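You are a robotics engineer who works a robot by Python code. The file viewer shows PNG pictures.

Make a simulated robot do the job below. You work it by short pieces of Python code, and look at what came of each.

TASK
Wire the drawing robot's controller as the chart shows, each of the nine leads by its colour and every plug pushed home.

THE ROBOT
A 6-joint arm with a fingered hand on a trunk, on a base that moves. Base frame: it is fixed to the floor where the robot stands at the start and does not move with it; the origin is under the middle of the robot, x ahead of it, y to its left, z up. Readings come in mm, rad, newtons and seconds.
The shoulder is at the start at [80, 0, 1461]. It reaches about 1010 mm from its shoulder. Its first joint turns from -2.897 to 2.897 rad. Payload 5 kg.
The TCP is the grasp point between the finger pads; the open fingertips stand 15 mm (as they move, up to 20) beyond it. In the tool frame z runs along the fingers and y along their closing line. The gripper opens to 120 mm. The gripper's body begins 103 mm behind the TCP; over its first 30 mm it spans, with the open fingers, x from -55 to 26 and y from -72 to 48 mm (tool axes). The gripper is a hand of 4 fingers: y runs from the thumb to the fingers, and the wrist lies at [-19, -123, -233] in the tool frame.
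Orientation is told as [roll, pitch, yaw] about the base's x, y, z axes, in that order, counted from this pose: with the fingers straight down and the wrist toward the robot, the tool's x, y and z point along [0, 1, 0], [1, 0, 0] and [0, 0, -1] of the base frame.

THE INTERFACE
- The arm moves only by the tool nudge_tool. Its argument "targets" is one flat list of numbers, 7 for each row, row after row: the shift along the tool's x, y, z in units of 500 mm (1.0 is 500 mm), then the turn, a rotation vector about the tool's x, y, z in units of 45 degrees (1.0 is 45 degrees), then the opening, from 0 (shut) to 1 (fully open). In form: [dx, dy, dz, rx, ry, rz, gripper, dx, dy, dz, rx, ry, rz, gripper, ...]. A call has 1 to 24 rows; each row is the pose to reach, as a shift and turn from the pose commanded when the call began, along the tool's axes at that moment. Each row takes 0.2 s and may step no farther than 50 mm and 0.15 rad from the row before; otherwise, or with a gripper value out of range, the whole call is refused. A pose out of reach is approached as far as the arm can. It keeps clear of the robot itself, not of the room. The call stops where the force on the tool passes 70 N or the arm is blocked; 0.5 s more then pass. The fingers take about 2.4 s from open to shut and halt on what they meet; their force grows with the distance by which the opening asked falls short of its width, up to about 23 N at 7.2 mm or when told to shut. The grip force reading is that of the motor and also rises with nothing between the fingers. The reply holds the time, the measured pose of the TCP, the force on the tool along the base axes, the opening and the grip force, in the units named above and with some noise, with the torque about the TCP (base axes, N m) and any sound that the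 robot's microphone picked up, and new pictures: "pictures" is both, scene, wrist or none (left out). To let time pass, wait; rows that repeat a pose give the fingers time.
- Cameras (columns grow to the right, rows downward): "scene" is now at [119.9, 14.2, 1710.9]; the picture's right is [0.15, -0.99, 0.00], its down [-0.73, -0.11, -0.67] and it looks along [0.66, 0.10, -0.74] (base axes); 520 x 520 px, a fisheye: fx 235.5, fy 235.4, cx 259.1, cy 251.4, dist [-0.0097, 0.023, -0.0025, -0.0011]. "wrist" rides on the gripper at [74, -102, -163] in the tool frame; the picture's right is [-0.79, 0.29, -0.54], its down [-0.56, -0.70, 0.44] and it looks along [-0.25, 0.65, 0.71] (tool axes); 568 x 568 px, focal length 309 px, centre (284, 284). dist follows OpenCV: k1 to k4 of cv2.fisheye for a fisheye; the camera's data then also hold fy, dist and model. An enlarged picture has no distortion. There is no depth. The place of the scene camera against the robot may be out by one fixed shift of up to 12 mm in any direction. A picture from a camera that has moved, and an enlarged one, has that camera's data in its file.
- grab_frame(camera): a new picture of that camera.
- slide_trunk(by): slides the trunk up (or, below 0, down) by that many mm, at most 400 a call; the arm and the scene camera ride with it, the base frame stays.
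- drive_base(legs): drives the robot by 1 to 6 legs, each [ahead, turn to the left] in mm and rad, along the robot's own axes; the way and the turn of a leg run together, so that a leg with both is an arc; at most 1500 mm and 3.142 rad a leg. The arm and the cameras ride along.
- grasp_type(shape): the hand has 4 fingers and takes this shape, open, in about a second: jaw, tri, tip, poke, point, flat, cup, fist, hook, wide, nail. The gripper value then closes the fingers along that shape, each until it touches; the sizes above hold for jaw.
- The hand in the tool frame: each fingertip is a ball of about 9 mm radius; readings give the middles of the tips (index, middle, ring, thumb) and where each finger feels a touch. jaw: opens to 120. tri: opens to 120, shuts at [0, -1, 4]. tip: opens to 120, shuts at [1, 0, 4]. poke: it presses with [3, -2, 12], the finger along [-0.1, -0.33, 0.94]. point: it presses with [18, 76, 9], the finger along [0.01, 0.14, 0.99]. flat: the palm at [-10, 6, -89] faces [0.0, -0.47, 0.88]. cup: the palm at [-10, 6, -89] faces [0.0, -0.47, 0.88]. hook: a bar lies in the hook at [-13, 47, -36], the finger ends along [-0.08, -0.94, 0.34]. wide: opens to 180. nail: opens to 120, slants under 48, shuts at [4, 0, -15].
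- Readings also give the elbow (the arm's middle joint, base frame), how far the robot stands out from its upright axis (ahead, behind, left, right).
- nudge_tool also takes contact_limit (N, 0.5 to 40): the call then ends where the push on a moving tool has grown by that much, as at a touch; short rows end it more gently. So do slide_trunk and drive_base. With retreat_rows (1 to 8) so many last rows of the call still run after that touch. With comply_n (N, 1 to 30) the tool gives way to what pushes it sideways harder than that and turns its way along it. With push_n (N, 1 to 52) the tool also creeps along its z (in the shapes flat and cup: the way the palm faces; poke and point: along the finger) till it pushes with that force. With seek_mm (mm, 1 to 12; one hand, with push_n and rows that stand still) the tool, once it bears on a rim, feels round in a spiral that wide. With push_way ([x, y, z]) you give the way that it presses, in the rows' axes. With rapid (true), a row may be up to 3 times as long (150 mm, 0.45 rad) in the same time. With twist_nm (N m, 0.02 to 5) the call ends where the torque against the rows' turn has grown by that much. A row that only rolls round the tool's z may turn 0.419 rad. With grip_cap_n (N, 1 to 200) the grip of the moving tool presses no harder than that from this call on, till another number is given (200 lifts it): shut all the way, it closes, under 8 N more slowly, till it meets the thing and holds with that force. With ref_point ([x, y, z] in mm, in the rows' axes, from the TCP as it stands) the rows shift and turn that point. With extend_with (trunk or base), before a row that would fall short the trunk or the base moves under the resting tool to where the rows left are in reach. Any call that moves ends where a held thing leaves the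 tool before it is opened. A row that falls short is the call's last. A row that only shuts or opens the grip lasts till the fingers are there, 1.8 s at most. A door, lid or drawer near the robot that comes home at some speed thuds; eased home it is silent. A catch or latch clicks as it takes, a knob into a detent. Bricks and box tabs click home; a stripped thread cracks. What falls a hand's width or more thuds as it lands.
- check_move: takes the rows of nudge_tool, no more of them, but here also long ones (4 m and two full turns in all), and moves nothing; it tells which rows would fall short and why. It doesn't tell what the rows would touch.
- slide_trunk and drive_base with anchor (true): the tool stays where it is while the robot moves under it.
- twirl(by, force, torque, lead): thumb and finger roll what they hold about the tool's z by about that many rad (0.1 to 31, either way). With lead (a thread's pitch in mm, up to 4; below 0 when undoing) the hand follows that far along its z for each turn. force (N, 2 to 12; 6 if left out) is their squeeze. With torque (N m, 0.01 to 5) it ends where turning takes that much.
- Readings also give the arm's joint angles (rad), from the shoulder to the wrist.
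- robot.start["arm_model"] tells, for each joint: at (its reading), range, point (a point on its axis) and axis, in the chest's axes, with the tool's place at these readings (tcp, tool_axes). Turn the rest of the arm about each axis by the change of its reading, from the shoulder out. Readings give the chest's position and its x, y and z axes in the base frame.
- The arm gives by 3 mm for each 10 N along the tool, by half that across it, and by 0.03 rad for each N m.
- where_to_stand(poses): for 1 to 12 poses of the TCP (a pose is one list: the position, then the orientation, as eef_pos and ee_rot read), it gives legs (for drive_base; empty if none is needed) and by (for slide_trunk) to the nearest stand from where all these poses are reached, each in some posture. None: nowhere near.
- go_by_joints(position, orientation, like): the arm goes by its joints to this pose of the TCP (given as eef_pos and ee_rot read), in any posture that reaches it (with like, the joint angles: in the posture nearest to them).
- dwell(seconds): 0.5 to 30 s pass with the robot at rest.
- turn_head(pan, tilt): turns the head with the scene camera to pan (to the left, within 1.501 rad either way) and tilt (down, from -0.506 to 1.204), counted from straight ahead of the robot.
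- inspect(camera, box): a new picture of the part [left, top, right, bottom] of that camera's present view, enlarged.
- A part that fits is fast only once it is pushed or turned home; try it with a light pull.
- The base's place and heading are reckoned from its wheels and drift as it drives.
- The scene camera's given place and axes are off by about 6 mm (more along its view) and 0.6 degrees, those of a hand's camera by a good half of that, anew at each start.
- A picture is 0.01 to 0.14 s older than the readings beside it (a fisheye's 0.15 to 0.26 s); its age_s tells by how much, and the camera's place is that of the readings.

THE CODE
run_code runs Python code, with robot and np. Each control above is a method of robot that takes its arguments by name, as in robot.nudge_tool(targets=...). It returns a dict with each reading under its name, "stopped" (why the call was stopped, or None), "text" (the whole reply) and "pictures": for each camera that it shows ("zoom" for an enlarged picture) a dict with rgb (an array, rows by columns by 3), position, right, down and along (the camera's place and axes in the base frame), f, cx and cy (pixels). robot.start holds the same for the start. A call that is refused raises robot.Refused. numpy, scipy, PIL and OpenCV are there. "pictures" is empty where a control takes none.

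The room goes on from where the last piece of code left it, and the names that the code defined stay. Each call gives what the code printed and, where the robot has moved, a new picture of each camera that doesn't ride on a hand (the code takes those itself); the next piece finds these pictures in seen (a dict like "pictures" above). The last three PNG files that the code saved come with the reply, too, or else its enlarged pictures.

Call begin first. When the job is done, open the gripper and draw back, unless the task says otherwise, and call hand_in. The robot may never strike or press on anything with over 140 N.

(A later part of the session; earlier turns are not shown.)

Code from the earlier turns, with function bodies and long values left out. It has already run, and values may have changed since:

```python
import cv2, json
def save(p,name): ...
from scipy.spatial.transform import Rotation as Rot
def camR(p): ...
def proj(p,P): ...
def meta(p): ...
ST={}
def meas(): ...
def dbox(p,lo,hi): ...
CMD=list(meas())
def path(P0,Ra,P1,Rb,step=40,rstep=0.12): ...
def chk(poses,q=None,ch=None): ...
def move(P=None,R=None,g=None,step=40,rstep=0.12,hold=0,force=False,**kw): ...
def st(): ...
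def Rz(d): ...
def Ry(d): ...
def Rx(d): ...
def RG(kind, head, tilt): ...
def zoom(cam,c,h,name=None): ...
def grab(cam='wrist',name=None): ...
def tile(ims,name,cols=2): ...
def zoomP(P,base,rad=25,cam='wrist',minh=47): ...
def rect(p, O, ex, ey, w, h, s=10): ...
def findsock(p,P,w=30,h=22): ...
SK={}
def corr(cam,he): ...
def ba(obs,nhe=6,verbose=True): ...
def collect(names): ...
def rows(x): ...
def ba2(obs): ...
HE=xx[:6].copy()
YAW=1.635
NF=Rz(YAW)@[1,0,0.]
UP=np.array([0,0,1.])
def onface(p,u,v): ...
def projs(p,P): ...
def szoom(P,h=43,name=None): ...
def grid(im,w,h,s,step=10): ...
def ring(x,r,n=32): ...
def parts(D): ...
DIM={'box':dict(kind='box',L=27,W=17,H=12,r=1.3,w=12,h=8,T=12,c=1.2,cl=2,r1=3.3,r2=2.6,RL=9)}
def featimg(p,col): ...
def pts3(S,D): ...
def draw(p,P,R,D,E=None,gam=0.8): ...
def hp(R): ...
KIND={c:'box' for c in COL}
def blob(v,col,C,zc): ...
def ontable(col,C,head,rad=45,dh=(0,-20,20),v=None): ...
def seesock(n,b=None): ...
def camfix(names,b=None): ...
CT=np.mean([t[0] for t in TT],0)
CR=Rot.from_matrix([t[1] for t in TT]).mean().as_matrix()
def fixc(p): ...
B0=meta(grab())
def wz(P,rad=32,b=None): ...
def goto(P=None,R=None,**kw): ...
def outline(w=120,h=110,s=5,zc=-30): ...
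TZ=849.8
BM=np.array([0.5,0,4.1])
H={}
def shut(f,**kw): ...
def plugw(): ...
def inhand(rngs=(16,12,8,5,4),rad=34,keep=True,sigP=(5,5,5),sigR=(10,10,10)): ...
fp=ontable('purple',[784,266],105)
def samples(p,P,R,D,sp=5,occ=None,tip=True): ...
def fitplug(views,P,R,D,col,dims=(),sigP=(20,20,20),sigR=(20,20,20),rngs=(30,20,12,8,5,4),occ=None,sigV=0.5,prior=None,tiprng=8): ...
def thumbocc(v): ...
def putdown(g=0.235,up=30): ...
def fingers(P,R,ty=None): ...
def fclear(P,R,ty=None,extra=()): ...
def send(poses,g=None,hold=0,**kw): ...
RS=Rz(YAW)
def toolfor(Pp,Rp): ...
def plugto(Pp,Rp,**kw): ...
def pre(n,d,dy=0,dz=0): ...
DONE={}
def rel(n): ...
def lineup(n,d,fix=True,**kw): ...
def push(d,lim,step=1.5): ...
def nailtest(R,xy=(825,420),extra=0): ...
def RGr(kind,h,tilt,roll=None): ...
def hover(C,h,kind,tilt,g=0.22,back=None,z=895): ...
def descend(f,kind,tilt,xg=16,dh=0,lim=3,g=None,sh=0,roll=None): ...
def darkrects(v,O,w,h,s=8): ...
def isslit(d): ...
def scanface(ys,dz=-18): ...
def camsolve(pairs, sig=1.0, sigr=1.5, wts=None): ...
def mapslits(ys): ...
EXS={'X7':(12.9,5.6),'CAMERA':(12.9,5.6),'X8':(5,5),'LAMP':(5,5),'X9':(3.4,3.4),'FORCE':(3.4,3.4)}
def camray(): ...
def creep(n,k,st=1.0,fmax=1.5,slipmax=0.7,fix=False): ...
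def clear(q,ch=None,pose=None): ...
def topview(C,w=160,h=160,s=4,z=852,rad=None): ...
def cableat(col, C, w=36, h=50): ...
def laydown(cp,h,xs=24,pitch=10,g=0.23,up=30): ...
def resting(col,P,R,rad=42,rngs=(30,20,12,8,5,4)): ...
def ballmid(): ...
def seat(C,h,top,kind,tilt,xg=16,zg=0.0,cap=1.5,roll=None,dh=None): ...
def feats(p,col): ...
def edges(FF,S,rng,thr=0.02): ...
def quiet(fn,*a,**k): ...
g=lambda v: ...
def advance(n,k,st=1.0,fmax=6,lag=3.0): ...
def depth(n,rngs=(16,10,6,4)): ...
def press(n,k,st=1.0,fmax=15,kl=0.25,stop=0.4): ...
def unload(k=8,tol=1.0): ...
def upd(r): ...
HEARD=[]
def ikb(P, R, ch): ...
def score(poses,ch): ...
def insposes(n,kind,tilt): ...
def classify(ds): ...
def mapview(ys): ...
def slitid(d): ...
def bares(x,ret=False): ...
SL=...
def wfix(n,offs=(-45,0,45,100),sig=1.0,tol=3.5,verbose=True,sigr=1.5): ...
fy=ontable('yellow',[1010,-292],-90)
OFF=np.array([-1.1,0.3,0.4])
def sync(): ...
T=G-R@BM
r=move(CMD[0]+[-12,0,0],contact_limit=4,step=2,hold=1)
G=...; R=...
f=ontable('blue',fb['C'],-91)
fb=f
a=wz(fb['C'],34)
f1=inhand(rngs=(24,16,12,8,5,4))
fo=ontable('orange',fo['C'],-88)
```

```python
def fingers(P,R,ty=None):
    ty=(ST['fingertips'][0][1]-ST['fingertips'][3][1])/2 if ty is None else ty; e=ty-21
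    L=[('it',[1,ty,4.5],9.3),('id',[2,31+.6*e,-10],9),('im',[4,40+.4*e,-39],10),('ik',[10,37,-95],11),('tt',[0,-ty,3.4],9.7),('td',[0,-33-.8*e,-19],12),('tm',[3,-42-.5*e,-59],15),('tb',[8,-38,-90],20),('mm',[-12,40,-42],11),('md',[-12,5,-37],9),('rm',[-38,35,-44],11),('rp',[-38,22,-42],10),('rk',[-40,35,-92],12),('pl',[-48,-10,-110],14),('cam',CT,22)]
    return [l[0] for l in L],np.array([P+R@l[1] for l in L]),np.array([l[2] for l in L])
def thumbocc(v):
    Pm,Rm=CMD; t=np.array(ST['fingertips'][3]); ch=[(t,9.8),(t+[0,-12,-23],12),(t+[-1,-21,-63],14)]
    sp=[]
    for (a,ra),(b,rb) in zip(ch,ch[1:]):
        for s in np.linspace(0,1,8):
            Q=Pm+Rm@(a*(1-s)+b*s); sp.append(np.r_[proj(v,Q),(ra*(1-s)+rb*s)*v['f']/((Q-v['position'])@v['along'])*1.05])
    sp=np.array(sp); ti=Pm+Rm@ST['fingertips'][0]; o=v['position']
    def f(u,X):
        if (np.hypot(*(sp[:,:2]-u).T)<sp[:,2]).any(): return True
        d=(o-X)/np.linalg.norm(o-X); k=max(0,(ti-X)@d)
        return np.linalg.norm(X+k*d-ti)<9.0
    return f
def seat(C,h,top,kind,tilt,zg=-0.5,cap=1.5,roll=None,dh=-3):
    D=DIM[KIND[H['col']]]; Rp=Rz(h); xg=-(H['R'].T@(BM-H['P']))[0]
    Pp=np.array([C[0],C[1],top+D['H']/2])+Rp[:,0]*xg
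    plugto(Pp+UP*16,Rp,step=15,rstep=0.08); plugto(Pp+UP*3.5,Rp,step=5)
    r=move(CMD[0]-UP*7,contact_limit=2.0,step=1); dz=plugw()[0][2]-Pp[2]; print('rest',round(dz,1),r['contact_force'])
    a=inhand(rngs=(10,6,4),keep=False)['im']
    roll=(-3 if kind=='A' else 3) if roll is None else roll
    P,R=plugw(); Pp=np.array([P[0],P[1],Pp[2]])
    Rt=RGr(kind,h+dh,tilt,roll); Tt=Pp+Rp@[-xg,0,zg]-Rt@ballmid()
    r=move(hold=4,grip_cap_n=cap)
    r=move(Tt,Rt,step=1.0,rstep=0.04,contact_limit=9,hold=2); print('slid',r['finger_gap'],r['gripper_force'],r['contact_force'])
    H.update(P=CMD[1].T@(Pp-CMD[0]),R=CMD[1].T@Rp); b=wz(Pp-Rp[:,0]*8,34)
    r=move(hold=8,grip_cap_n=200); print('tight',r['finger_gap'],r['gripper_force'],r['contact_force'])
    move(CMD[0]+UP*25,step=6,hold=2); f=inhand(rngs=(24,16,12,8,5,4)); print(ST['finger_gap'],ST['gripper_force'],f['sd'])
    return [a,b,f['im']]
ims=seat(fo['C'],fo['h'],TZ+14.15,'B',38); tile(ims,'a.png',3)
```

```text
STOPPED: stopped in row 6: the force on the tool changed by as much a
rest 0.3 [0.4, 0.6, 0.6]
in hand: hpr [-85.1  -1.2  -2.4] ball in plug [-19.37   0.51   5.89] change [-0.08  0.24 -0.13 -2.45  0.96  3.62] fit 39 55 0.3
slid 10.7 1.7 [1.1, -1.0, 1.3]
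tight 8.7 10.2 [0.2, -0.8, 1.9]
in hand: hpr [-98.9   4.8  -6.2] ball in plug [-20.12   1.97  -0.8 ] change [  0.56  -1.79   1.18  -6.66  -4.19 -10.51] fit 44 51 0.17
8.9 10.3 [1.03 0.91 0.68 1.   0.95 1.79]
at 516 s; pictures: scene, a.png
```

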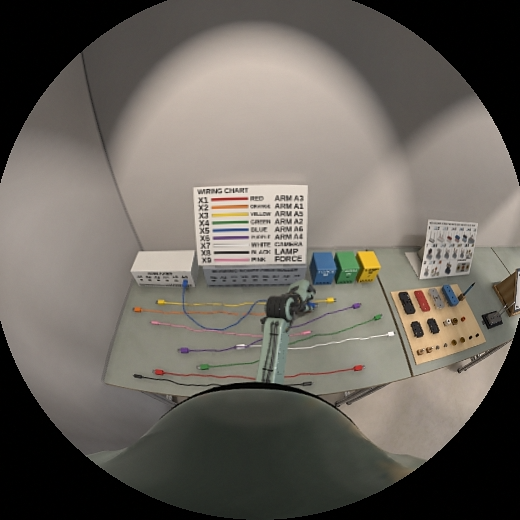

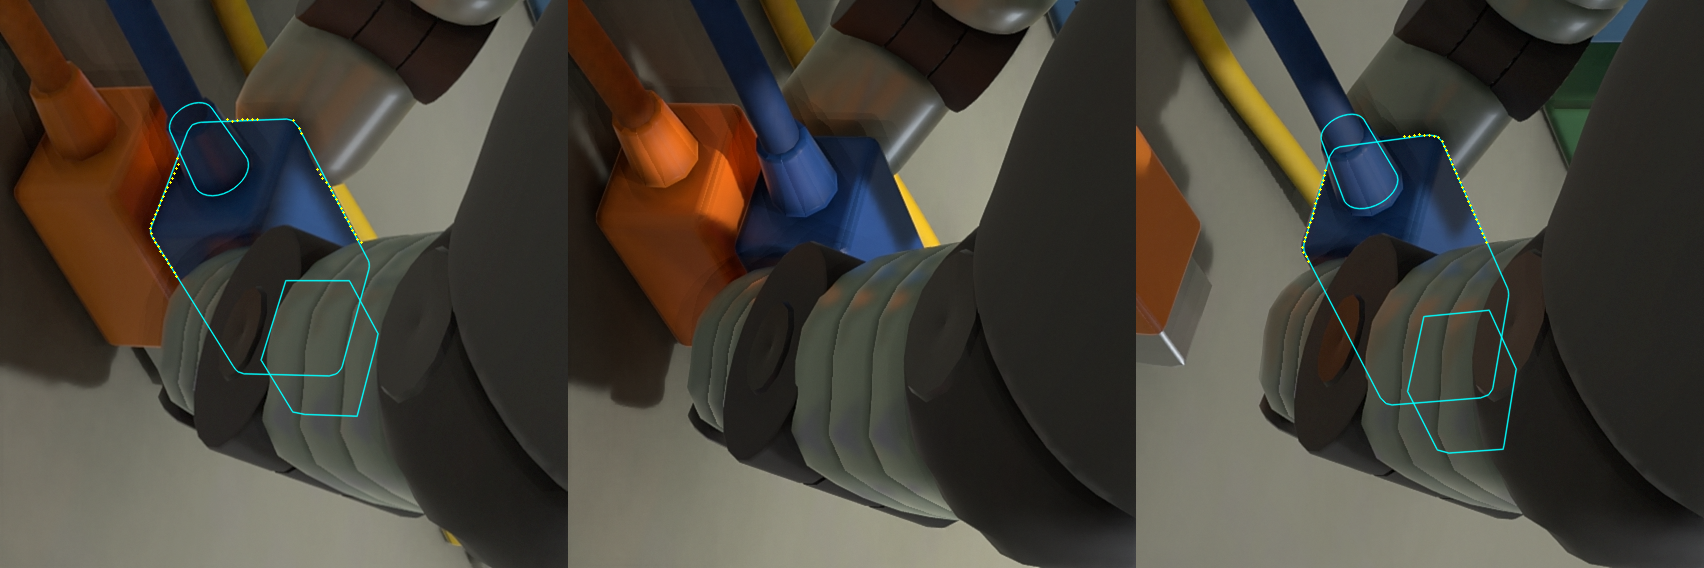

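```python
r=upd(robot.dwell(seconds=0.5)); print(r['fingertips'],r.get('touch'),r['finger_gap'],r['gripper_force'])
P,R=plugw(); sv=szoom(P,22); 
g=lambda v,gam=0.6:(255*(np.asarray(v['rgb'])/255.)**gam).astype(np.uint8)
tile([draw(sv,P,R,DIM['box']),g(sv),g(wz(P-R[:,0]*20,25))],'a.png',3); print(meta(sv))
```

```text
[[2.1, 13.1, 5.1], [-11.1, -3.3, -69.0], [-32.4, -6.3, -77.2], [0.1, -17.0, 4.3]] [[2.1, 7.2, 4.8], None, None, [-0.3, -10.3, 3.4]] 8.9 10.1
{'position': array([ 502.6,   -0.6, 1653.3]), 'right': array([ 0., -1.,  0.]), 'down': array([-0.72, -0.  , -0.7 ]), 'along': array([ 0.7 ,  0.  , -0.72]), 'f': 1939.8, 'cx': -227.1, 'cy': -199.2, 'age_s': 0.2}
at 516 s; pictures: scene, a.png
```

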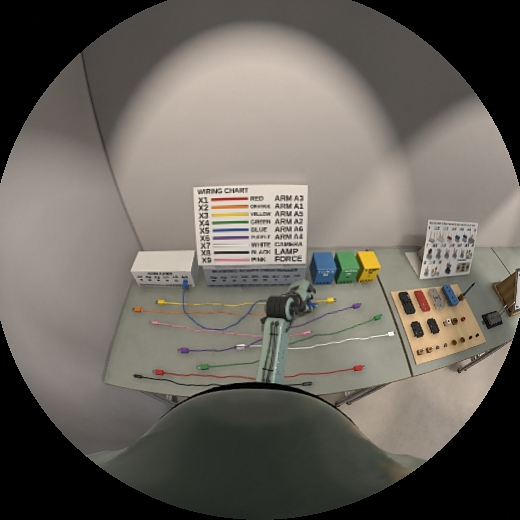

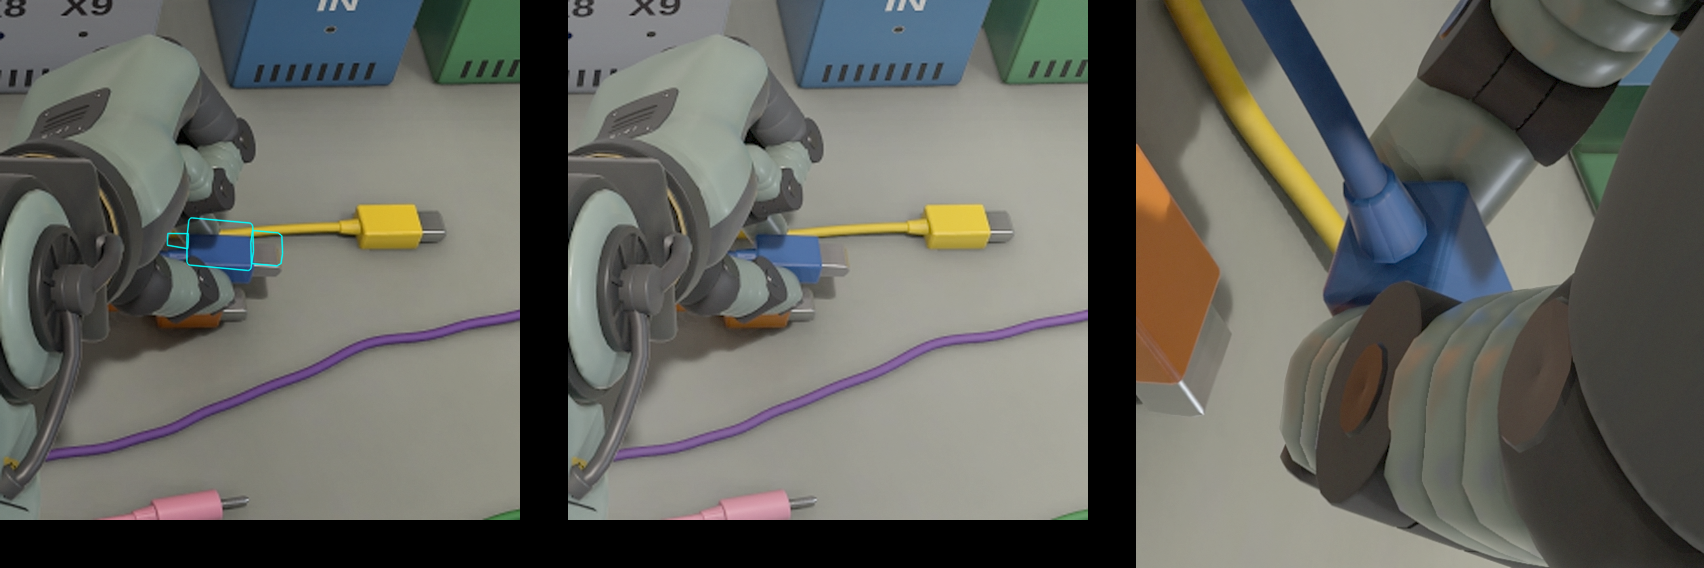

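```python
SC=np.zeros(6)
def scorr(p,x=None):
    x=SC if x is None else x; c=dict(p); c['position']=np.asarray(p['position'])+x[:3]
    c['right'],c['down'],c['along']=(Rot.from_rotvec(x[3:]/1000).as_matrix()@camR(p)).T; return c
def sz(P,h=43,sc=None):
    sc=grab('scene') if sc is None else sc
    return scorr(zoom('scene',projs(scorr(sc),P),h))
def sceneobs(names=('A1','A4','X2','X5','X8','CAMERA'),tol=22):
    sc=grab('scene'); pr=[]
    for n in names:
        v=sz(SK[n],43,sc); ds,im=darkrects(v,SK[n]-UP*12,150,100,5); so=[]
        for d in ds:
            k=min(SK,key=lambda k:np.linalg.norm(SK[k]-d['P'])); ex=EXS.get(k,(13,9))
            if k not in DONE and ex[0]>10 and np.linalg.norm(SK[k]-d['P'])<tol and abs(d['w']/ex[0]-1)<.15 and abs(d['h']/ex[1]-1)<.25: so.append((d,SK[k]))
        pr+=so
        if so:
            dl=np.median([d['P']-P for d,P in so],0)
            for d in ds:
                if 2<d['w']<4.6 and 12<d['h']<16:
                    P=min(SL,key=lambda p:np.linalg.norm(p+dl-d['P']))
                    if np.linalg.norm(P+dl-d['P'])<2: pr.append((d,P))
    return pr,sc
pr,sc=sceneobs(); print(len(pr),[(d['P']-P).round(1) for d,P in pr if P[2]>890])
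x,e=camsolve(pr,sig=10,sigr=10,wts=[4]*len(pr)); print(x,np.median(e),e.max())
SC=x.copy()
# plugs lying on the table, measured before by the wrist camera
extra=[]
for f in (fy,fp):
    v=sz(f['C'],22,sc); g_=fitplug([v],f['P'],f['R'],DIM['box'],f['col'],sigP=(10,10,.01),sigR=(.1,.1,5),rngs=(14,10,6,4,3),tiprng=0); print(f['col'],g_['P']-f['P'],g_['x'][5],g_['good'],g_['n']); extra.append(draw(v,g_['P'],g_['R'],DIM['box'],g_['E'][0]))
tile(extra,'a.png')
```

```text
98 [array([ -0. ,   0.5, -10.5]), array([ -0. ,   0.5, -10.6]), array([ -0. ,   0.6, -10.1]), array([ -0. ,   0.6, -10.2]), array([ -0. ,   0.6, -10.3]), array([  0. ,  -0.3, -10.8]), array([ -0. ,   0.1, -10.9]), array([  0. ,  -0.1, -10.8]), array([  0. ,  -0.2, -10.9]), array([  0. ,  -0.4, -10.9]), array([  0. ,  -0.6, -10.9]), array([  0. ,  -1. , -11.3]), array([  0.1,  -2.1, -11.5])]
[ -6.99  -0.12   1.64   0.15 -11.76   1.05] 0.18580892392797446 0.5367706588743762
yellow [-2.6  -0.63  0.05] -0.5961686891137437 36 36
purple [ 1.43  4.24 -0.01] -10.48080340083432 46 46
at 516 s; pictures: a.png
```

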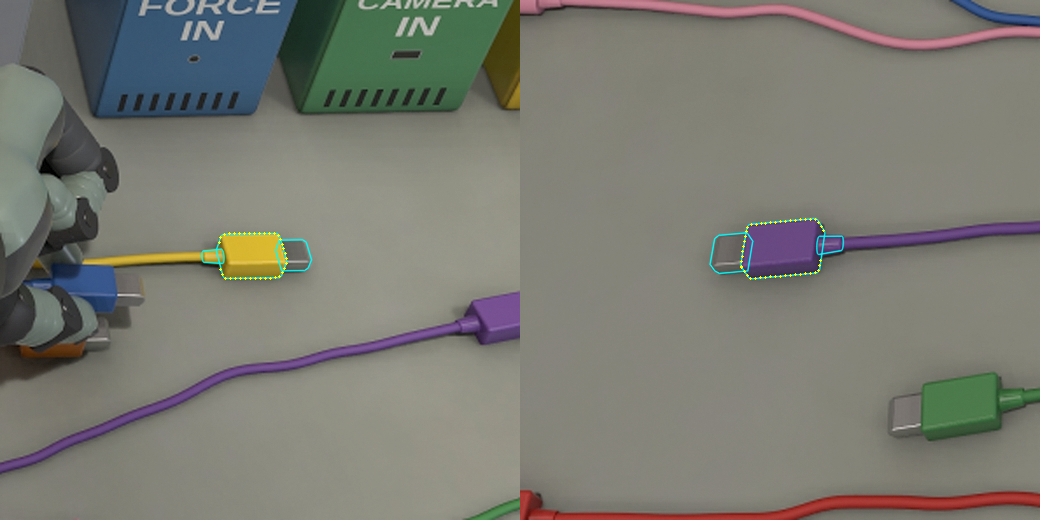

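```python
def handocc(v):
    Pm,Rm=CMD; ft=np.array(ST['fingertips']); t=ft[3]; i=ft[0]
    chains=[[(t,9.8),(t+[0,-12,-23],12),(t+[-1,-21,-63],14.5),([5,-38,-115],22)],[(i,9.0),(i+[1,11,-15],9.5),(i+[2,21,-44],10.5),([10,37,-95],12)],
            [([-11,-3,-69],9.5),([-12,3,-45],10),([-12,40,-42],11),([-14,37,-95],12)],[([-33,-5,-77],9.5),([-36,0,-50],10),([-38,35,-44],11),([-40,35,-92],12)],[([-15,10,-115],36),([-15,-60,-160],42),([-19,-123,-233],60)]]
    X=[];r=[]
    for ch in chains:
        for (a,ra),(b,rb) in zip(ch,ch[1:]):
            for s in np.linspace(0,1,6): X.append(Pm+Rm@(np.array(a)*(1-s)+np.array(b)*s)); r.append(ra*(1-s)+rb*s)
    X=np.array(X);r=np.array(r);o=v['position']
    def f(u,Q):
        d=(o-Q)/np.linalg.norm(o-Q); k=np.maximum(0,(X-Q)@d)
        return (np.linalg.norm(Q+k[:,None]*d-X,axis=1)<r).any()
    return f
def scenefix(names):
    global SC
    pr,sc=sceneobs(names,tol=6)
    if len(pr)<4: print('no scene fix'); return np.zeros(6),sc
    x,e=camsolve(pr,sig=0.7,sigr=0.7,wts=[4]*len(pr)); print('scene fix',x,len(pr),np.median(e).round(2)); return x,sc
def stereo(near,keep=True):
    sync(); wfix(near); x,sc=scenefix(('X2','X5','X7','CAMERA','A4'))
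    col=H['col'];D=DIM[KIND[col]]; P,R=plugw(); v=wz(P-R[:,0]*8,34); s=scorr(sz(P,22,sc),x)
    f0=fitplug([s],P,R,D,col,sigP=(3,3,3),sigR=(3,5,8),rngs=(12,8,5,4),occ=handocc(s),tiprng=0)
    f=fitplug([v,s],P,f0['R'],D,col,sigP=(5,5,5),sigR=(10 if D['kind']=='box' else .01,10,10),rngs=(16,12,8,5,4,3),occ=[thumbocc(v),handocc(s)],sigV=0.35,tiprng=5)
    P2=f['P']+f['o'][0]; print('stereo: hpr',hp(f['R']),'ball',f['R'].T@(CMD[0]+CMD[1]@BM-P2),'change',f['x'][:6],'views differ',f['o'][1]-f['o'][0],'fit',f['good'],f['n'],'sd',f['sd'][:6])
    if keep: H.update(P=CMD[1].T@(P2-CMD[0]),R=CMD[1].T@f['R'])
    b=draw(s,f['P']+f['o'][1],f['R'],D,f['E'][1]); c=proj(s,P).astype(int); c=np.clip(c,95,425); b=cv2.resize(b[c[1]-95:c[1]+95,c[0]-95:c[0]+95],(568,568),interpolation=cv2.INTER_CUBIC)
    return [draw(v,P2,f['R'],D,f['E'][0]),b]
ims=stereo('X9'); ims+=stereo('X9'); tile(ims,'a.png')
```

```text
fix [ 0.04  0.63 -0.9 ] [ 0.88  1.19 -0.16] 28 ['X7', 'X9'] res 0.03 0.08
scene fix [-0.17 -0.71  0.2   0.71  0.01  0.19] 91 0.17
stereo: hpr [-95.    2.4  -4.3] ball [-21.37   0.55   0.03] change [ 1.06  2.71 -1.45  2.07  1.09 -0.21] views differ [-0.06  0.75 -0.34] fit 84 86 sd [0.34 0.49 0.47 0.53 0.5  0.82]
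fix [ 0.05  0.62 -0.9 ] [ 0.88  1.23 -0.18] 28 ['X7', 'X9'] res 0.03 0.08
scene fix [-0.18 -0.71  0.21  0.7   0.01  0.19] 91 0.17
stereo: hpr [-94.7   2.2  -4.2] ball [-21.28   0.6    0.  ] change [-0.42  0.41 -0.53 -1.34 -1.3  -1.63] views differ [-0.08  0.68 -0.35] fit 83 87 sd [0.36 0.45 0.47 0.5  0.49 0.79]
at 516 s; pictures: a.png
```

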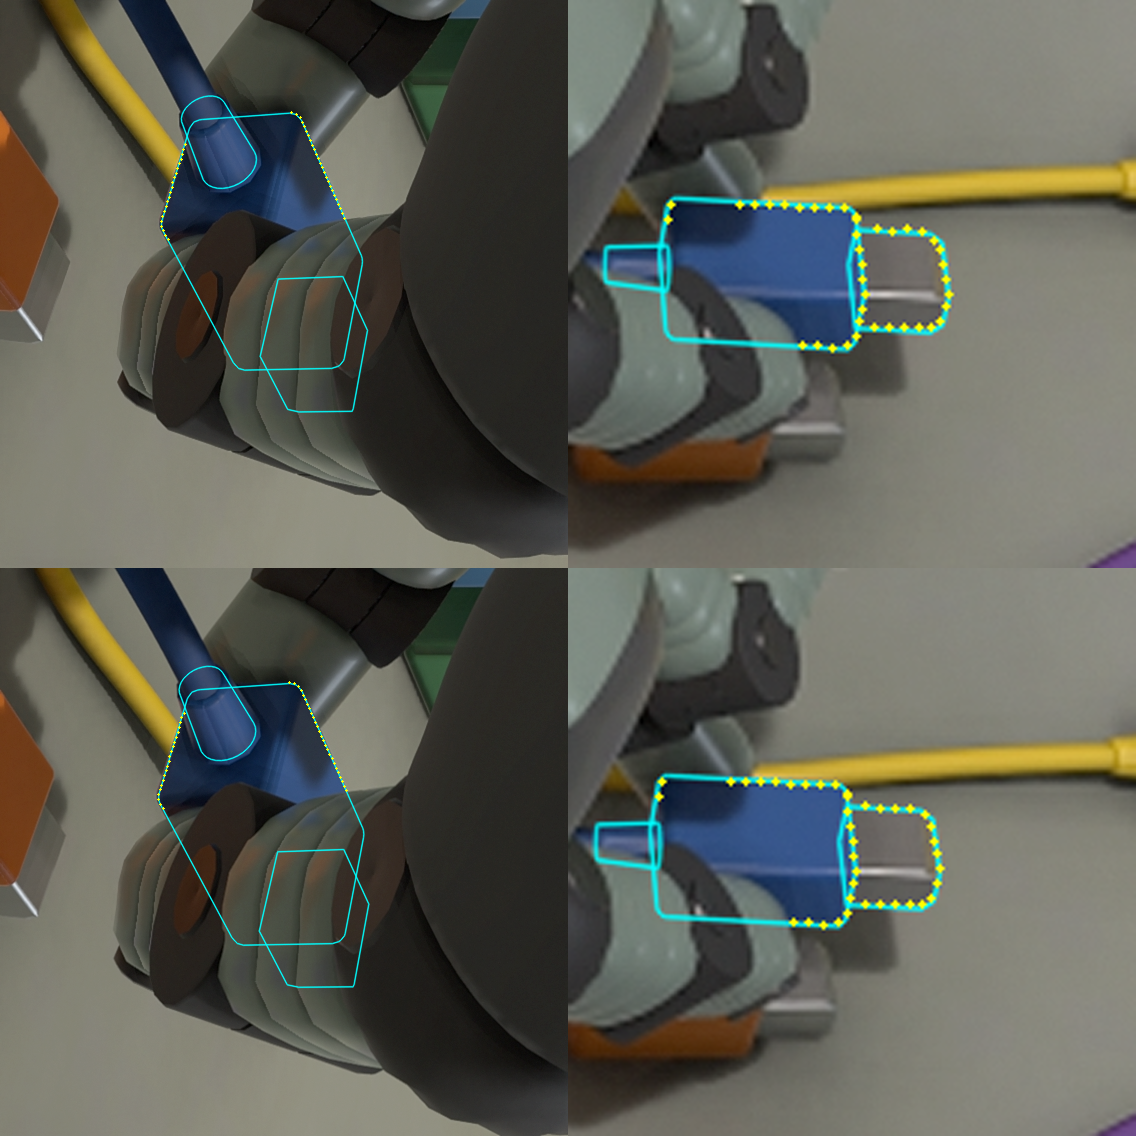

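```python
def track(rngs=(10,6,4),sP=0.6,sR=1.5,keep=True,tip=0,cray=0.25):
    col=H['col'];D=DIM[KIND[col]]; P,R=plugw(); v=wz(P-R[:,0]*8,34); cr=camray()
    f=fitplug([v],P,R,D,col,sigP=(sP,)*3,sigR=(sR if D['kind']=='box' else .01,sR,sR),rngs=rngs,occ=thumbocc(v),tiprng=tip,prior=lambda P2,R2:((P2-P)@cr)/cray)
    if keep: H.update(P=CMD[1].T@(f['P']-CMD[0]),R=CMD[1].T@f['R'])
    f['im']=draw(v,f['P'],f['R'],D,f['E'][0]); return f
def tipat(n,f=None):
    P,R=plugw() if f is None else (f['P'],f['R']); return RS.T@(P+R[:,0]*DIM[KIND[H['col']]]['T']-SK[n])
def Fnow(): return RS.T@np.array(ST.get('mean force',ST['contact_force']))
def peck(n,dy=0,dz=0,fmax=2.2,goal=5.0,okd=3.2,tip=0,start=1.5,tol=0.35):
    for i in range(4):
        plugto(pre(n,start,dy,dz),RS,step=4,hold=3); wfix(n,verbose=False); f=track(tip=tip); t=tipat(n)
        if np.hypot(t[1]-dy,t[2]-dz)<tol*1.3 and abs(t[0]+start)<0.9: break
    print('peck',dy,dz,'start',t,hp(RS.T@plugw()[1]))
    for i in range(12):
        move(CMD[0]+NF*1.0,hold=4); F=Fnow(); wfix(n,verbose=False); f=track(keep=False,sP=2,sR=3); t=tipat(n,f)
        print('   tip',t,'slip',f['x'][:6].round(1),'F',F,f['good'])
        if -F[0]>fmax or t[0]>=goal or tipat(n)[0]-t[0]>2.0: break
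    return t[0]>okd,f
plugto([965,-110,900],Rz(-55),step=15,rstep=0.08); plugto(pre('X5',50),Rz(-10),step=15,rstep=0.08); plugto(pre('X5',14),RS,step=12,rstep=0.08,hold=3); sync(); wfix('X5')
f1=track(rngs=(16,10,6,4),sP=1,sR=2.5); print(f1['x'][:6],f1['good'],f1['n'])
ok,f2=peck('X5'); print(ok); tile([f1['im'],f2['im'],grab()],'a.png',3)
```

```text
fix [0.3  0.24 0.12] [-0.73 -0.49 -0.84] 19 ['X6'] res 0.02 0.23
[-0.13  0.15 -0.03  0.67  0.17 -0.27] 45 47
peck 0 0 start [-1.65  0.28 -0.32] [0.1 0.1 0.3]
   tip [-0.5   0.12 -0.43] slip [ 0.  -0.   0.   0.  -0.1 -0.2] F [ 0.28 -0.22  0.23] 41
   tip [ 0.59  0.05 -0.57] slip [ 0.   0.   0.  -0.2 -0.1 -0.2] F [ 0.24 -0.27 -0.22] 43
   tip [ 1.54 -0.14 -0.7 ] slip [ 0.   0.  -0.  -0.  -0.1 -0.3] F [-0.05 -0.09 -0.11] 42
   tip [ 2.39 -0.38 -0.89] slip [-0.   0.1 -0.1  0.2 -0.  -0.6] F [-0.54 -0.39 -0.08] 44
   tip [ 3.55  0.23 -0.39] slip [-0.   0.1 -0.4  0.3 -2.1  0.2] F [-0.45  0.14  0.03] 28
   tip [ 4.23  0.84 -0.68] slip [-0.1 -0.3 -0.5  0.6 -1.8  1.1] F [-1.93 -0.53 -0.02] 28
   tip [ 4.66 -1.21  0.84] slip [ 0.8 -0.6  0.4 -4.8 -3.3  1.3] F [-1.9  -1.   -0.25] 29
   tip [ 6.02 -0.12  0.26] slip [ 1.3 -1.   0.5 -0.7 -2.5 -0.2] F [-4.55  0.28 -1.74] 28
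True
at 535 s; pictures: scene, a.png
```

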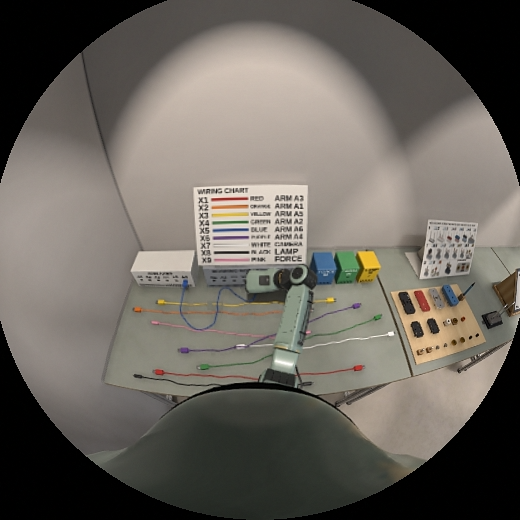

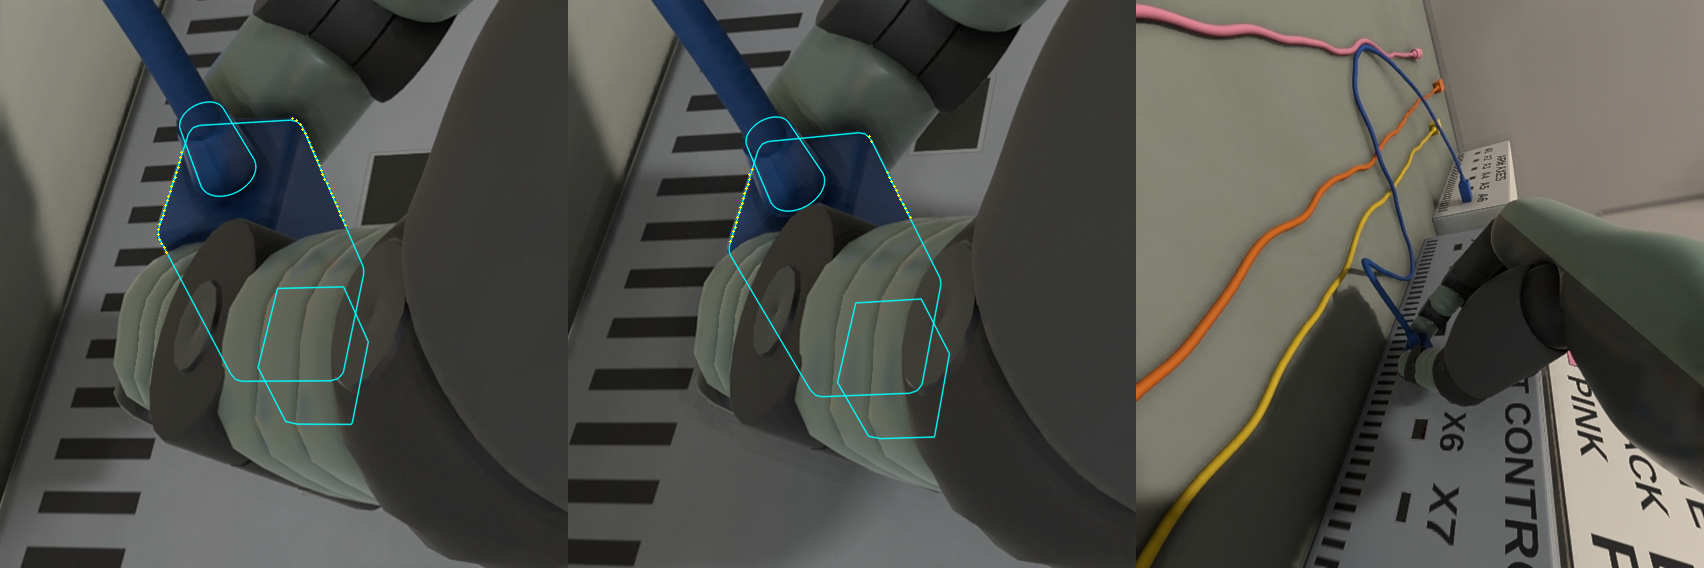

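```python
def home(n,fmax=17,st=1.5,k=22,kl=0.25,xstop=None):
    # push along the socket's axis, easing side forces; report the fingertips' distance from the face
    F=Fnow(); h0=len(HEARD)
    for i in range(k):
        r=move(CMD[0]+RS@np.r_[st,np.clip(F[1:]*kl,-.8,.8)],hold=3,force=True); F=Fnow(); sync()
        b=RS.T@(CMD[0]+CMD[1]@BM-SK[n]); print('  ball',b.round(1),'F',F,'grip',r['finger_gap'],r['gripper_force'],[0 if t is None else 1 for t in r.get('touch',[])])
        if -F[0]>fmax or (xstop is not None and b[0]>xstop): break
    return len(HEARD)>h0
def letgo(n,g=0.2,back=14,up=24):
    unload(); sync(); move(g=g,hold=4,force=True); move(CMD[0]+UP*up-NF*back*0.4,step=5,force=True); move(CMD[0]-NF*back*0.6,hold=2,force=True); sync()
def check(n,col,x=0):
    wfix(n,verbose=False); D=DIM[KIND[col]]; P=SK[n]-NF*x; v=wz(P-NF*12,36)
    f=fitplug([v],P,RS,D,col,sigP=(5,.3,.3),sigR=(2 if D['kind']=='box' else .01,2,2),rngs=(30,20,12,8,5,4),occ=handocc(v),tiprng=0)
    f['gap']=-(f['P']-SK[n])@NF; f['im']=draw(v,f['P'],f['R'],D,f['E'][0]); f['v']=v
    print('CHECK',n,col,'gap %.1f'%f['gap'],(RS.T@(f['P']-SK[n]))[1:],hp(RS.T@f['R']),f['good'],f['n']); return f
print(home('X5',xstop=-14.5)); a=wz(SK['X5']-NF*15,34)
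letgo('X5'); DONE['X5']='blue'; f=check('X5','blue'); tile([a,f['im'],grab()],'a.png',3)
```

```text
ball [-26.9   1.7  -0.7] F [-3.5   0.86 -1.47] grip 8.5 22.6 [1, 0, 0, 1]
  ball [-26.3   1.5  -2.1] F [-6.34  0.5  -0.33] grip 8.5 22.8 [1, 0, 0, 1]
  ball [-26.    1.8  -2.1] F [-7.05  0.22 -0.02] grip 8.5 22.9 [1, 0, 0, 1]
  ball [-25.4   3.3  -1.5] F [-10.49   0.57   0.28] grip 8.5 23.1 [1, 0, 0, 1]
  ball [-24.8   2.3   0.6] F [-11.7    0.51   0.49] grip 8.6 23.0 [1, 0, 0, 1]
  ball [-23.5   1.1  -0.6] F [-12.95   1.24   1.66] grip 8.7 22.8 [1, 0, 0, 1]
  ball [-23.1   2.2   0.4] F [-15.02   0.12   1.62] grip 8.8 23.0 [1, 0, 0, 1]
  ball [-22.3   3.4   0.5] F [-16.28  -0.12   1.93] grip 8.8 23.1 [1, 0, 0, 1]
  ball [-19.9   2.7   0.1] F [-17.3    0.81   0.07] grip 9.0 23.0 [1, 0, 0, 1]
False
unloaded [0.33, -0.57, -0.64]
CHECK X5 blue gap 3.1 [ 0.02 -0.5 ] [ 2.7  1.2 -2.3] 71 76
at 551 s; pictures: scene, a.png
```

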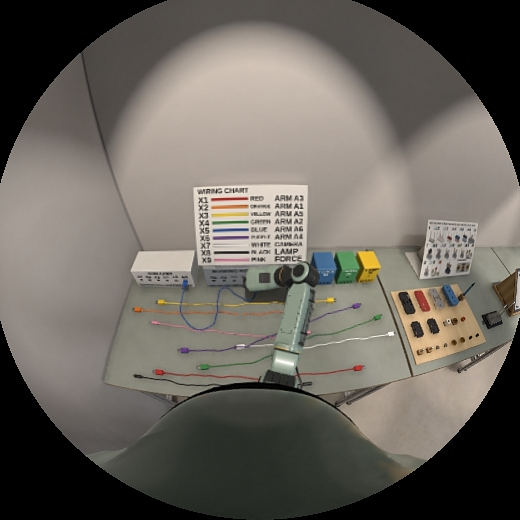

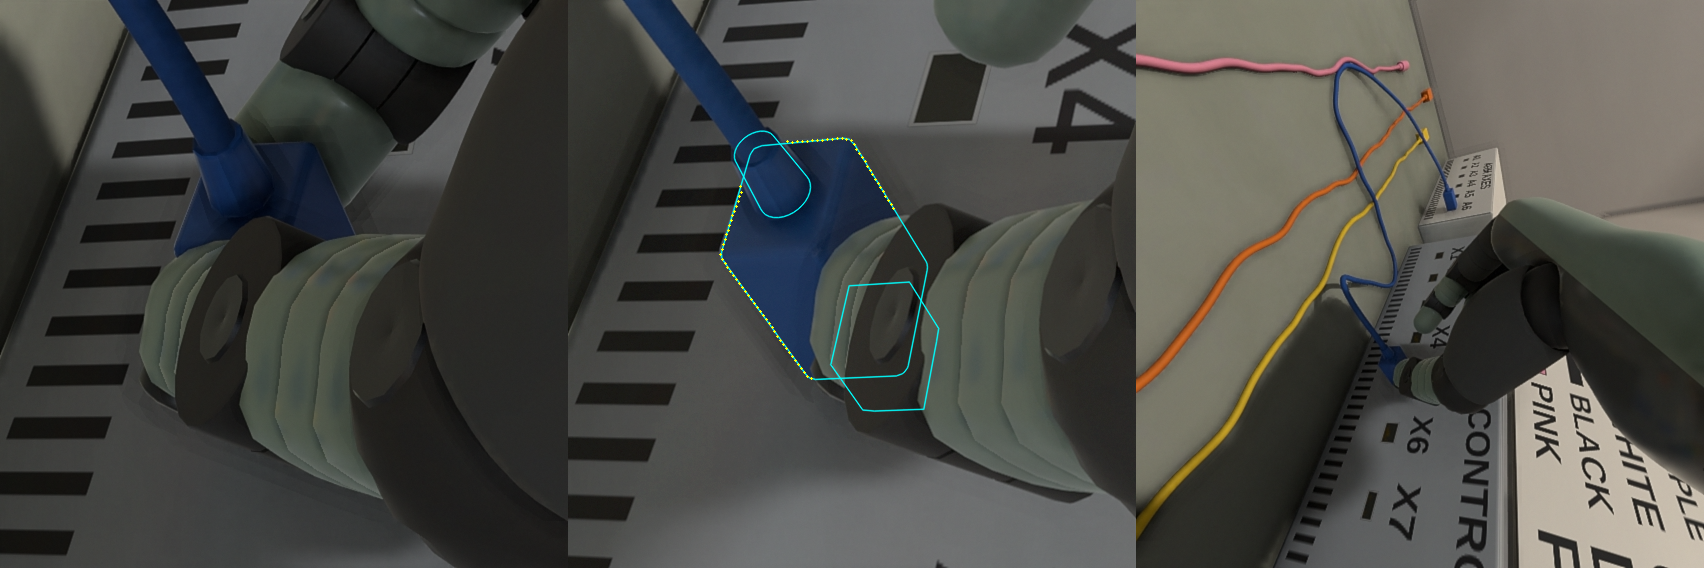

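```python
def neck(n,f,kind,fmax=22,xb=None,tilt=None):
    D=f['D']; tilt=(33 if kind=='A' else 38) if tilt is None else tilt; xb=D['L']+10 if xb is None else xb
    R=RGr(kind,YAW-2,tilt,-2 if kind=='A' else 2); T=f['P']+f['R']@[-xb,0,-0.8]-R@np.array([0.8,-1.5,4.0])
    move(T+UP*18,R,g=0.14,step=6,force=True); move(T,step=4,contact_limit=5,hold=1,force=True)
    r=move(g=0.0,hold=6,force=True); print('neck',r['fingertips'][0],r['fingertips'][3],r.get('touch'),Fnow())
    F=Fnow(); h0=len(HEARD); after=0
    for i in range(20):
        r=move(CMD[0]+RS@np.r_[1.8,np.clip(F[1:]*0.2,-.8,.8)],hold=3,force=True); F=Fnow(); sync()
        b=RS.T@(CMD[0]+CMD[1]@BM-SK[n]); print('  ball',b.round(1),'F',F)
        if len(HEARD)>h0: after+=1
        if -F[0]>fmax or (after and -F[0]>16) or after>4 or b[0]>-D['L']-1: break
    return len(HEARD)>h0
def letgo(n,g=0.15,back=10,up=26):
    unload(); sync(); move(g=g,hold=4,force=True); move(CMD[0]+UP*up-NF*back*0.4,step=5,force=True); move(CMD[0]-NF*back*0.6,hold=2,force=True); sync()
print(neck('X5',f,'B')); a=wz(SK['X5']-NF*15,34); letgo('X5'); f=check('X5','blue'); tile([a,f['im'],grab()],'a.png',3)
```

```text
neck [3.9, 5.3, 4.3] [-3.8, -5.7, 1.3] [[-3.2, 5.5, 2.7], None, None, [-6.3, -1.3, 2.2]] [-1.57 -0.73 -0.13]
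  ball [-43.6  -1.4  -2.8] F [-8.38 -1.07 -0.03]
  ball [-43.4  -1.7  -3. ] F [-10.52  -1.18  -0.21]
  ball [-43.   -1.4  -3.3] F [-12.92  -1.91  -0.09]
  ball [-42.6  -1.1  -3.6] F [-16.87  -2.15   0.31]
  ball [-42.3  -1.7  -3.2] F [-20.18  -2.47  -0.85]
  ball [-41.9  -1.7  -3.7] F [-22.5   -1.86  -0.24]
False
unloaded [0.56, -0.08, 0.01]
CHECK X5 blue gap 2.7 [0.67 0.05] [ 1.9 -1.2 -0.6] 37 39
at 574 s; pictures: scene, a.png
```

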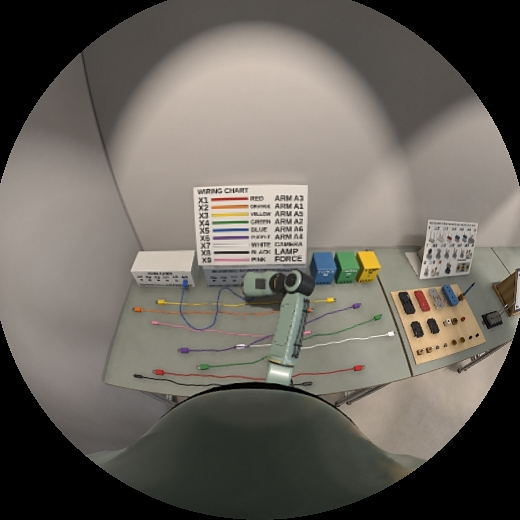

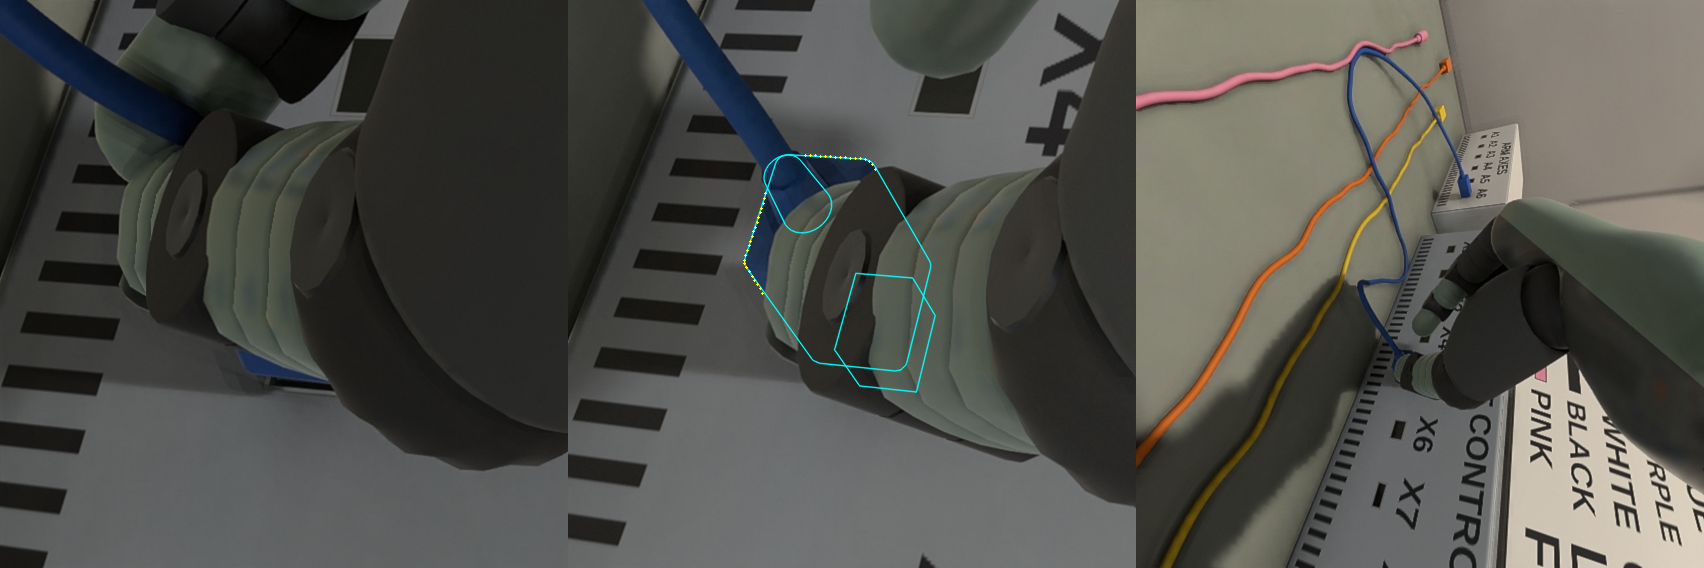

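```python
def swing(kind,P=None):
    # change over between the two ways of holding the hand, in free air
    y=float(np.clip(CMD[0][1],-300,330)); move([min(CMD[0][0],1000),CMD[0][1],max(CMD[0][2],950)],step=25); move([950,y,965],RG('A',90,0))
    if P is not None: move([960,P[1] if abs(P[1])<330 else y,960],RG(kind,40 if kind=='A' else -40,25))
swing('A',SK['X5']); goto(SK['X5']-NF*62+UP*26,RGr('A',0,33,-2),g=0.14); f=check('X5','blue',2.7)
tile([f['im'],g(zoom('wrist',proj(fixc(B0),SK['X5']-NF*5),24)),szoom(SK['X5'],30)],'a.png',3)
```

```text
CHECK X5 blue gap 4.1 [-0.44  0.19] [ 1.3 -1.7  0.1] 134 139
at 582 s; pictures: scene, a.png
```

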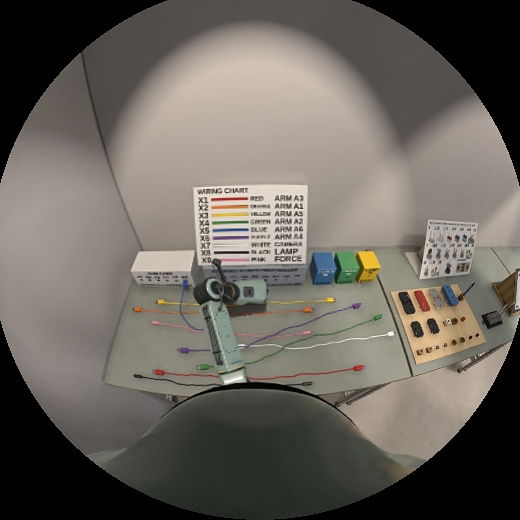

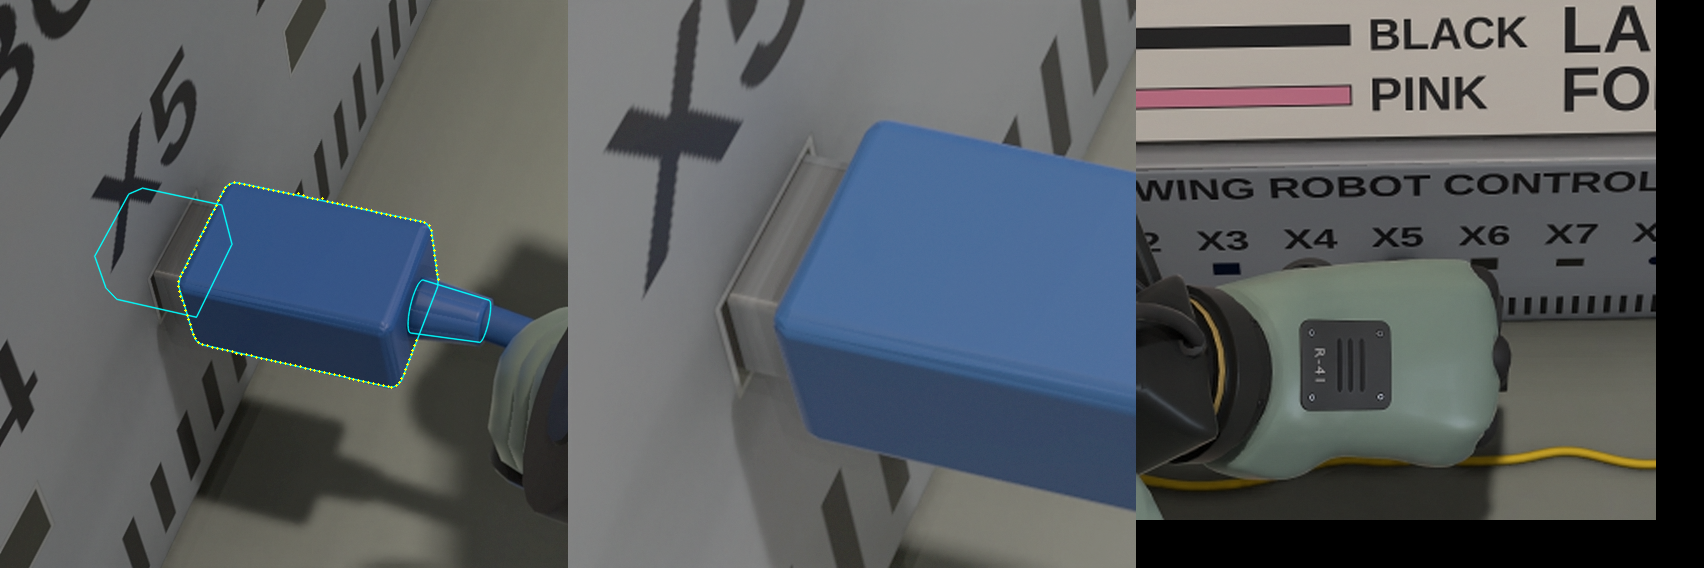

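```python
def neck(n,f,kind,fmax=22,xb=None,tilt=None,zb=0.8,show=True):
    D=f['D']; col=H['col']; tilt=(33 if kind=='A' else 25) if tilt is None else tilt; xb=D['L']+9.5 if xb is None else xb
    R=RGr(kind,YAW-2,tilt,-2 if kind=='A' else 2); T=f['P']+f['R']@[-xb,0,zb]-R@np.array([0.8,-1.5,4.0])
    move(T+UP*16,R,g=0.14,step=6,force=True); move(T,step=4,contact_limit=5,hold=1,force=True)
    r=move(g=0.0,hold=6,force=True); print('neck',r['fingertips'][0],r['fingertips'][3],r.get('touch'),Fnow())
    F=Fnow(); h0=len(HEARD); after=0; gp=f['gap']
    for i in range(20):
        r=move(CMD[0]+RS@np.r_[1.8,np.clip(F[1:]*0.2,-.8,.8)],hold=3,force=True); F=Fnow(); sync()
        b=RS.T@(CMD[0]+CMD[1]@BM-SK[n]); print('  ball',b.round(1),'F',F,end=' ')
        if show and kind=='A': f2=check(n,col,gp); gp=max(f2['gap'],0)
        else: print()
        if len(HEARD)>h0: after+=1
        if -F[0]>fmax or (after and -F[0]>16) or after>4 or b[0]>-D['L']-1: break
    return len(HEARD)>h0
print(neck('X5',f,'A')); a=wz(SK['X5']-NF*15,34); tile([a,grab()],'a.png',3)
```

```text
neck [2.5, 7.2, 5.7] [-0.3, -11.7, 3.3] [[2.8, 0.7, 5.7], None, None, [1.8, -5.8, 5.0]] [-0.15  0.27  0.09]
  ball [-42.4  -4.    2.2] F [-4.02  0.56  0.21] CHECK X5 blue gap 4.3 [-0.45  0.33] [ 2.8 -0.5 -0.8] 118 120
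  ball [-42.5  -3.2   1.3] F [-7.58 -1.2   0.03] CHECK X5 blue gap 4.3 [-0.39  0.37] [ 3.1 -0.1 -1.3] 116 121
  ball [-40.7  -4.4   1.4] F [-9.1  -1.37  0.55] CHECK X5 blue gap 4.3 [-0.27  0.5 ] [ 4.   0.7 -2.2] 113 115
  ball [-40.4  -5.1   2. ] F [-11.1   -1.36   0.64] CHECK X5 blue gap 4.2 [-0.25  0.65] [ 5.2  0.8 -2.5] 113 115
  ball [-39.8  -5.1   0.5] F [-12.35  -0.81   0.73] CHECK X5 blue gap 4.0 [-0.16  0.74] [ 5.4  1.4 -3.1] 113 115
  ball [-39.2  -5.6   0.6] F [-14.54  -1.67   0.99] CHECK X5 blue gap 3.7 [-0.07  0.71] [ 5.1  1.7 -2.9] 112 115
  ball [-38.3  -5.7   2.3] F [-15.73  -0.8    0.49] CHECK X5 blue gap 2.1 [-0.28  0.67] [ 4.9  0.6 -2.4] 111 113
  ball [-36.6  -4.3   3.2] F [-17.99   0.64   0.65] CHECK X5 blue gap 1.5 [-0.15  0.5 ] [ 4.1  0.4 -1.8] 113 115
  >> HEARD snap at 595.8
  ball [-35.9  -6.4   3.5] F [-20.03  -2.15   0.94] CHECK X5 blue gap 0.7 [-0.26  0.83] [ 6.6  0.  -3. ] 111 112
True
at 596 s; pictures: scene, a.png
```

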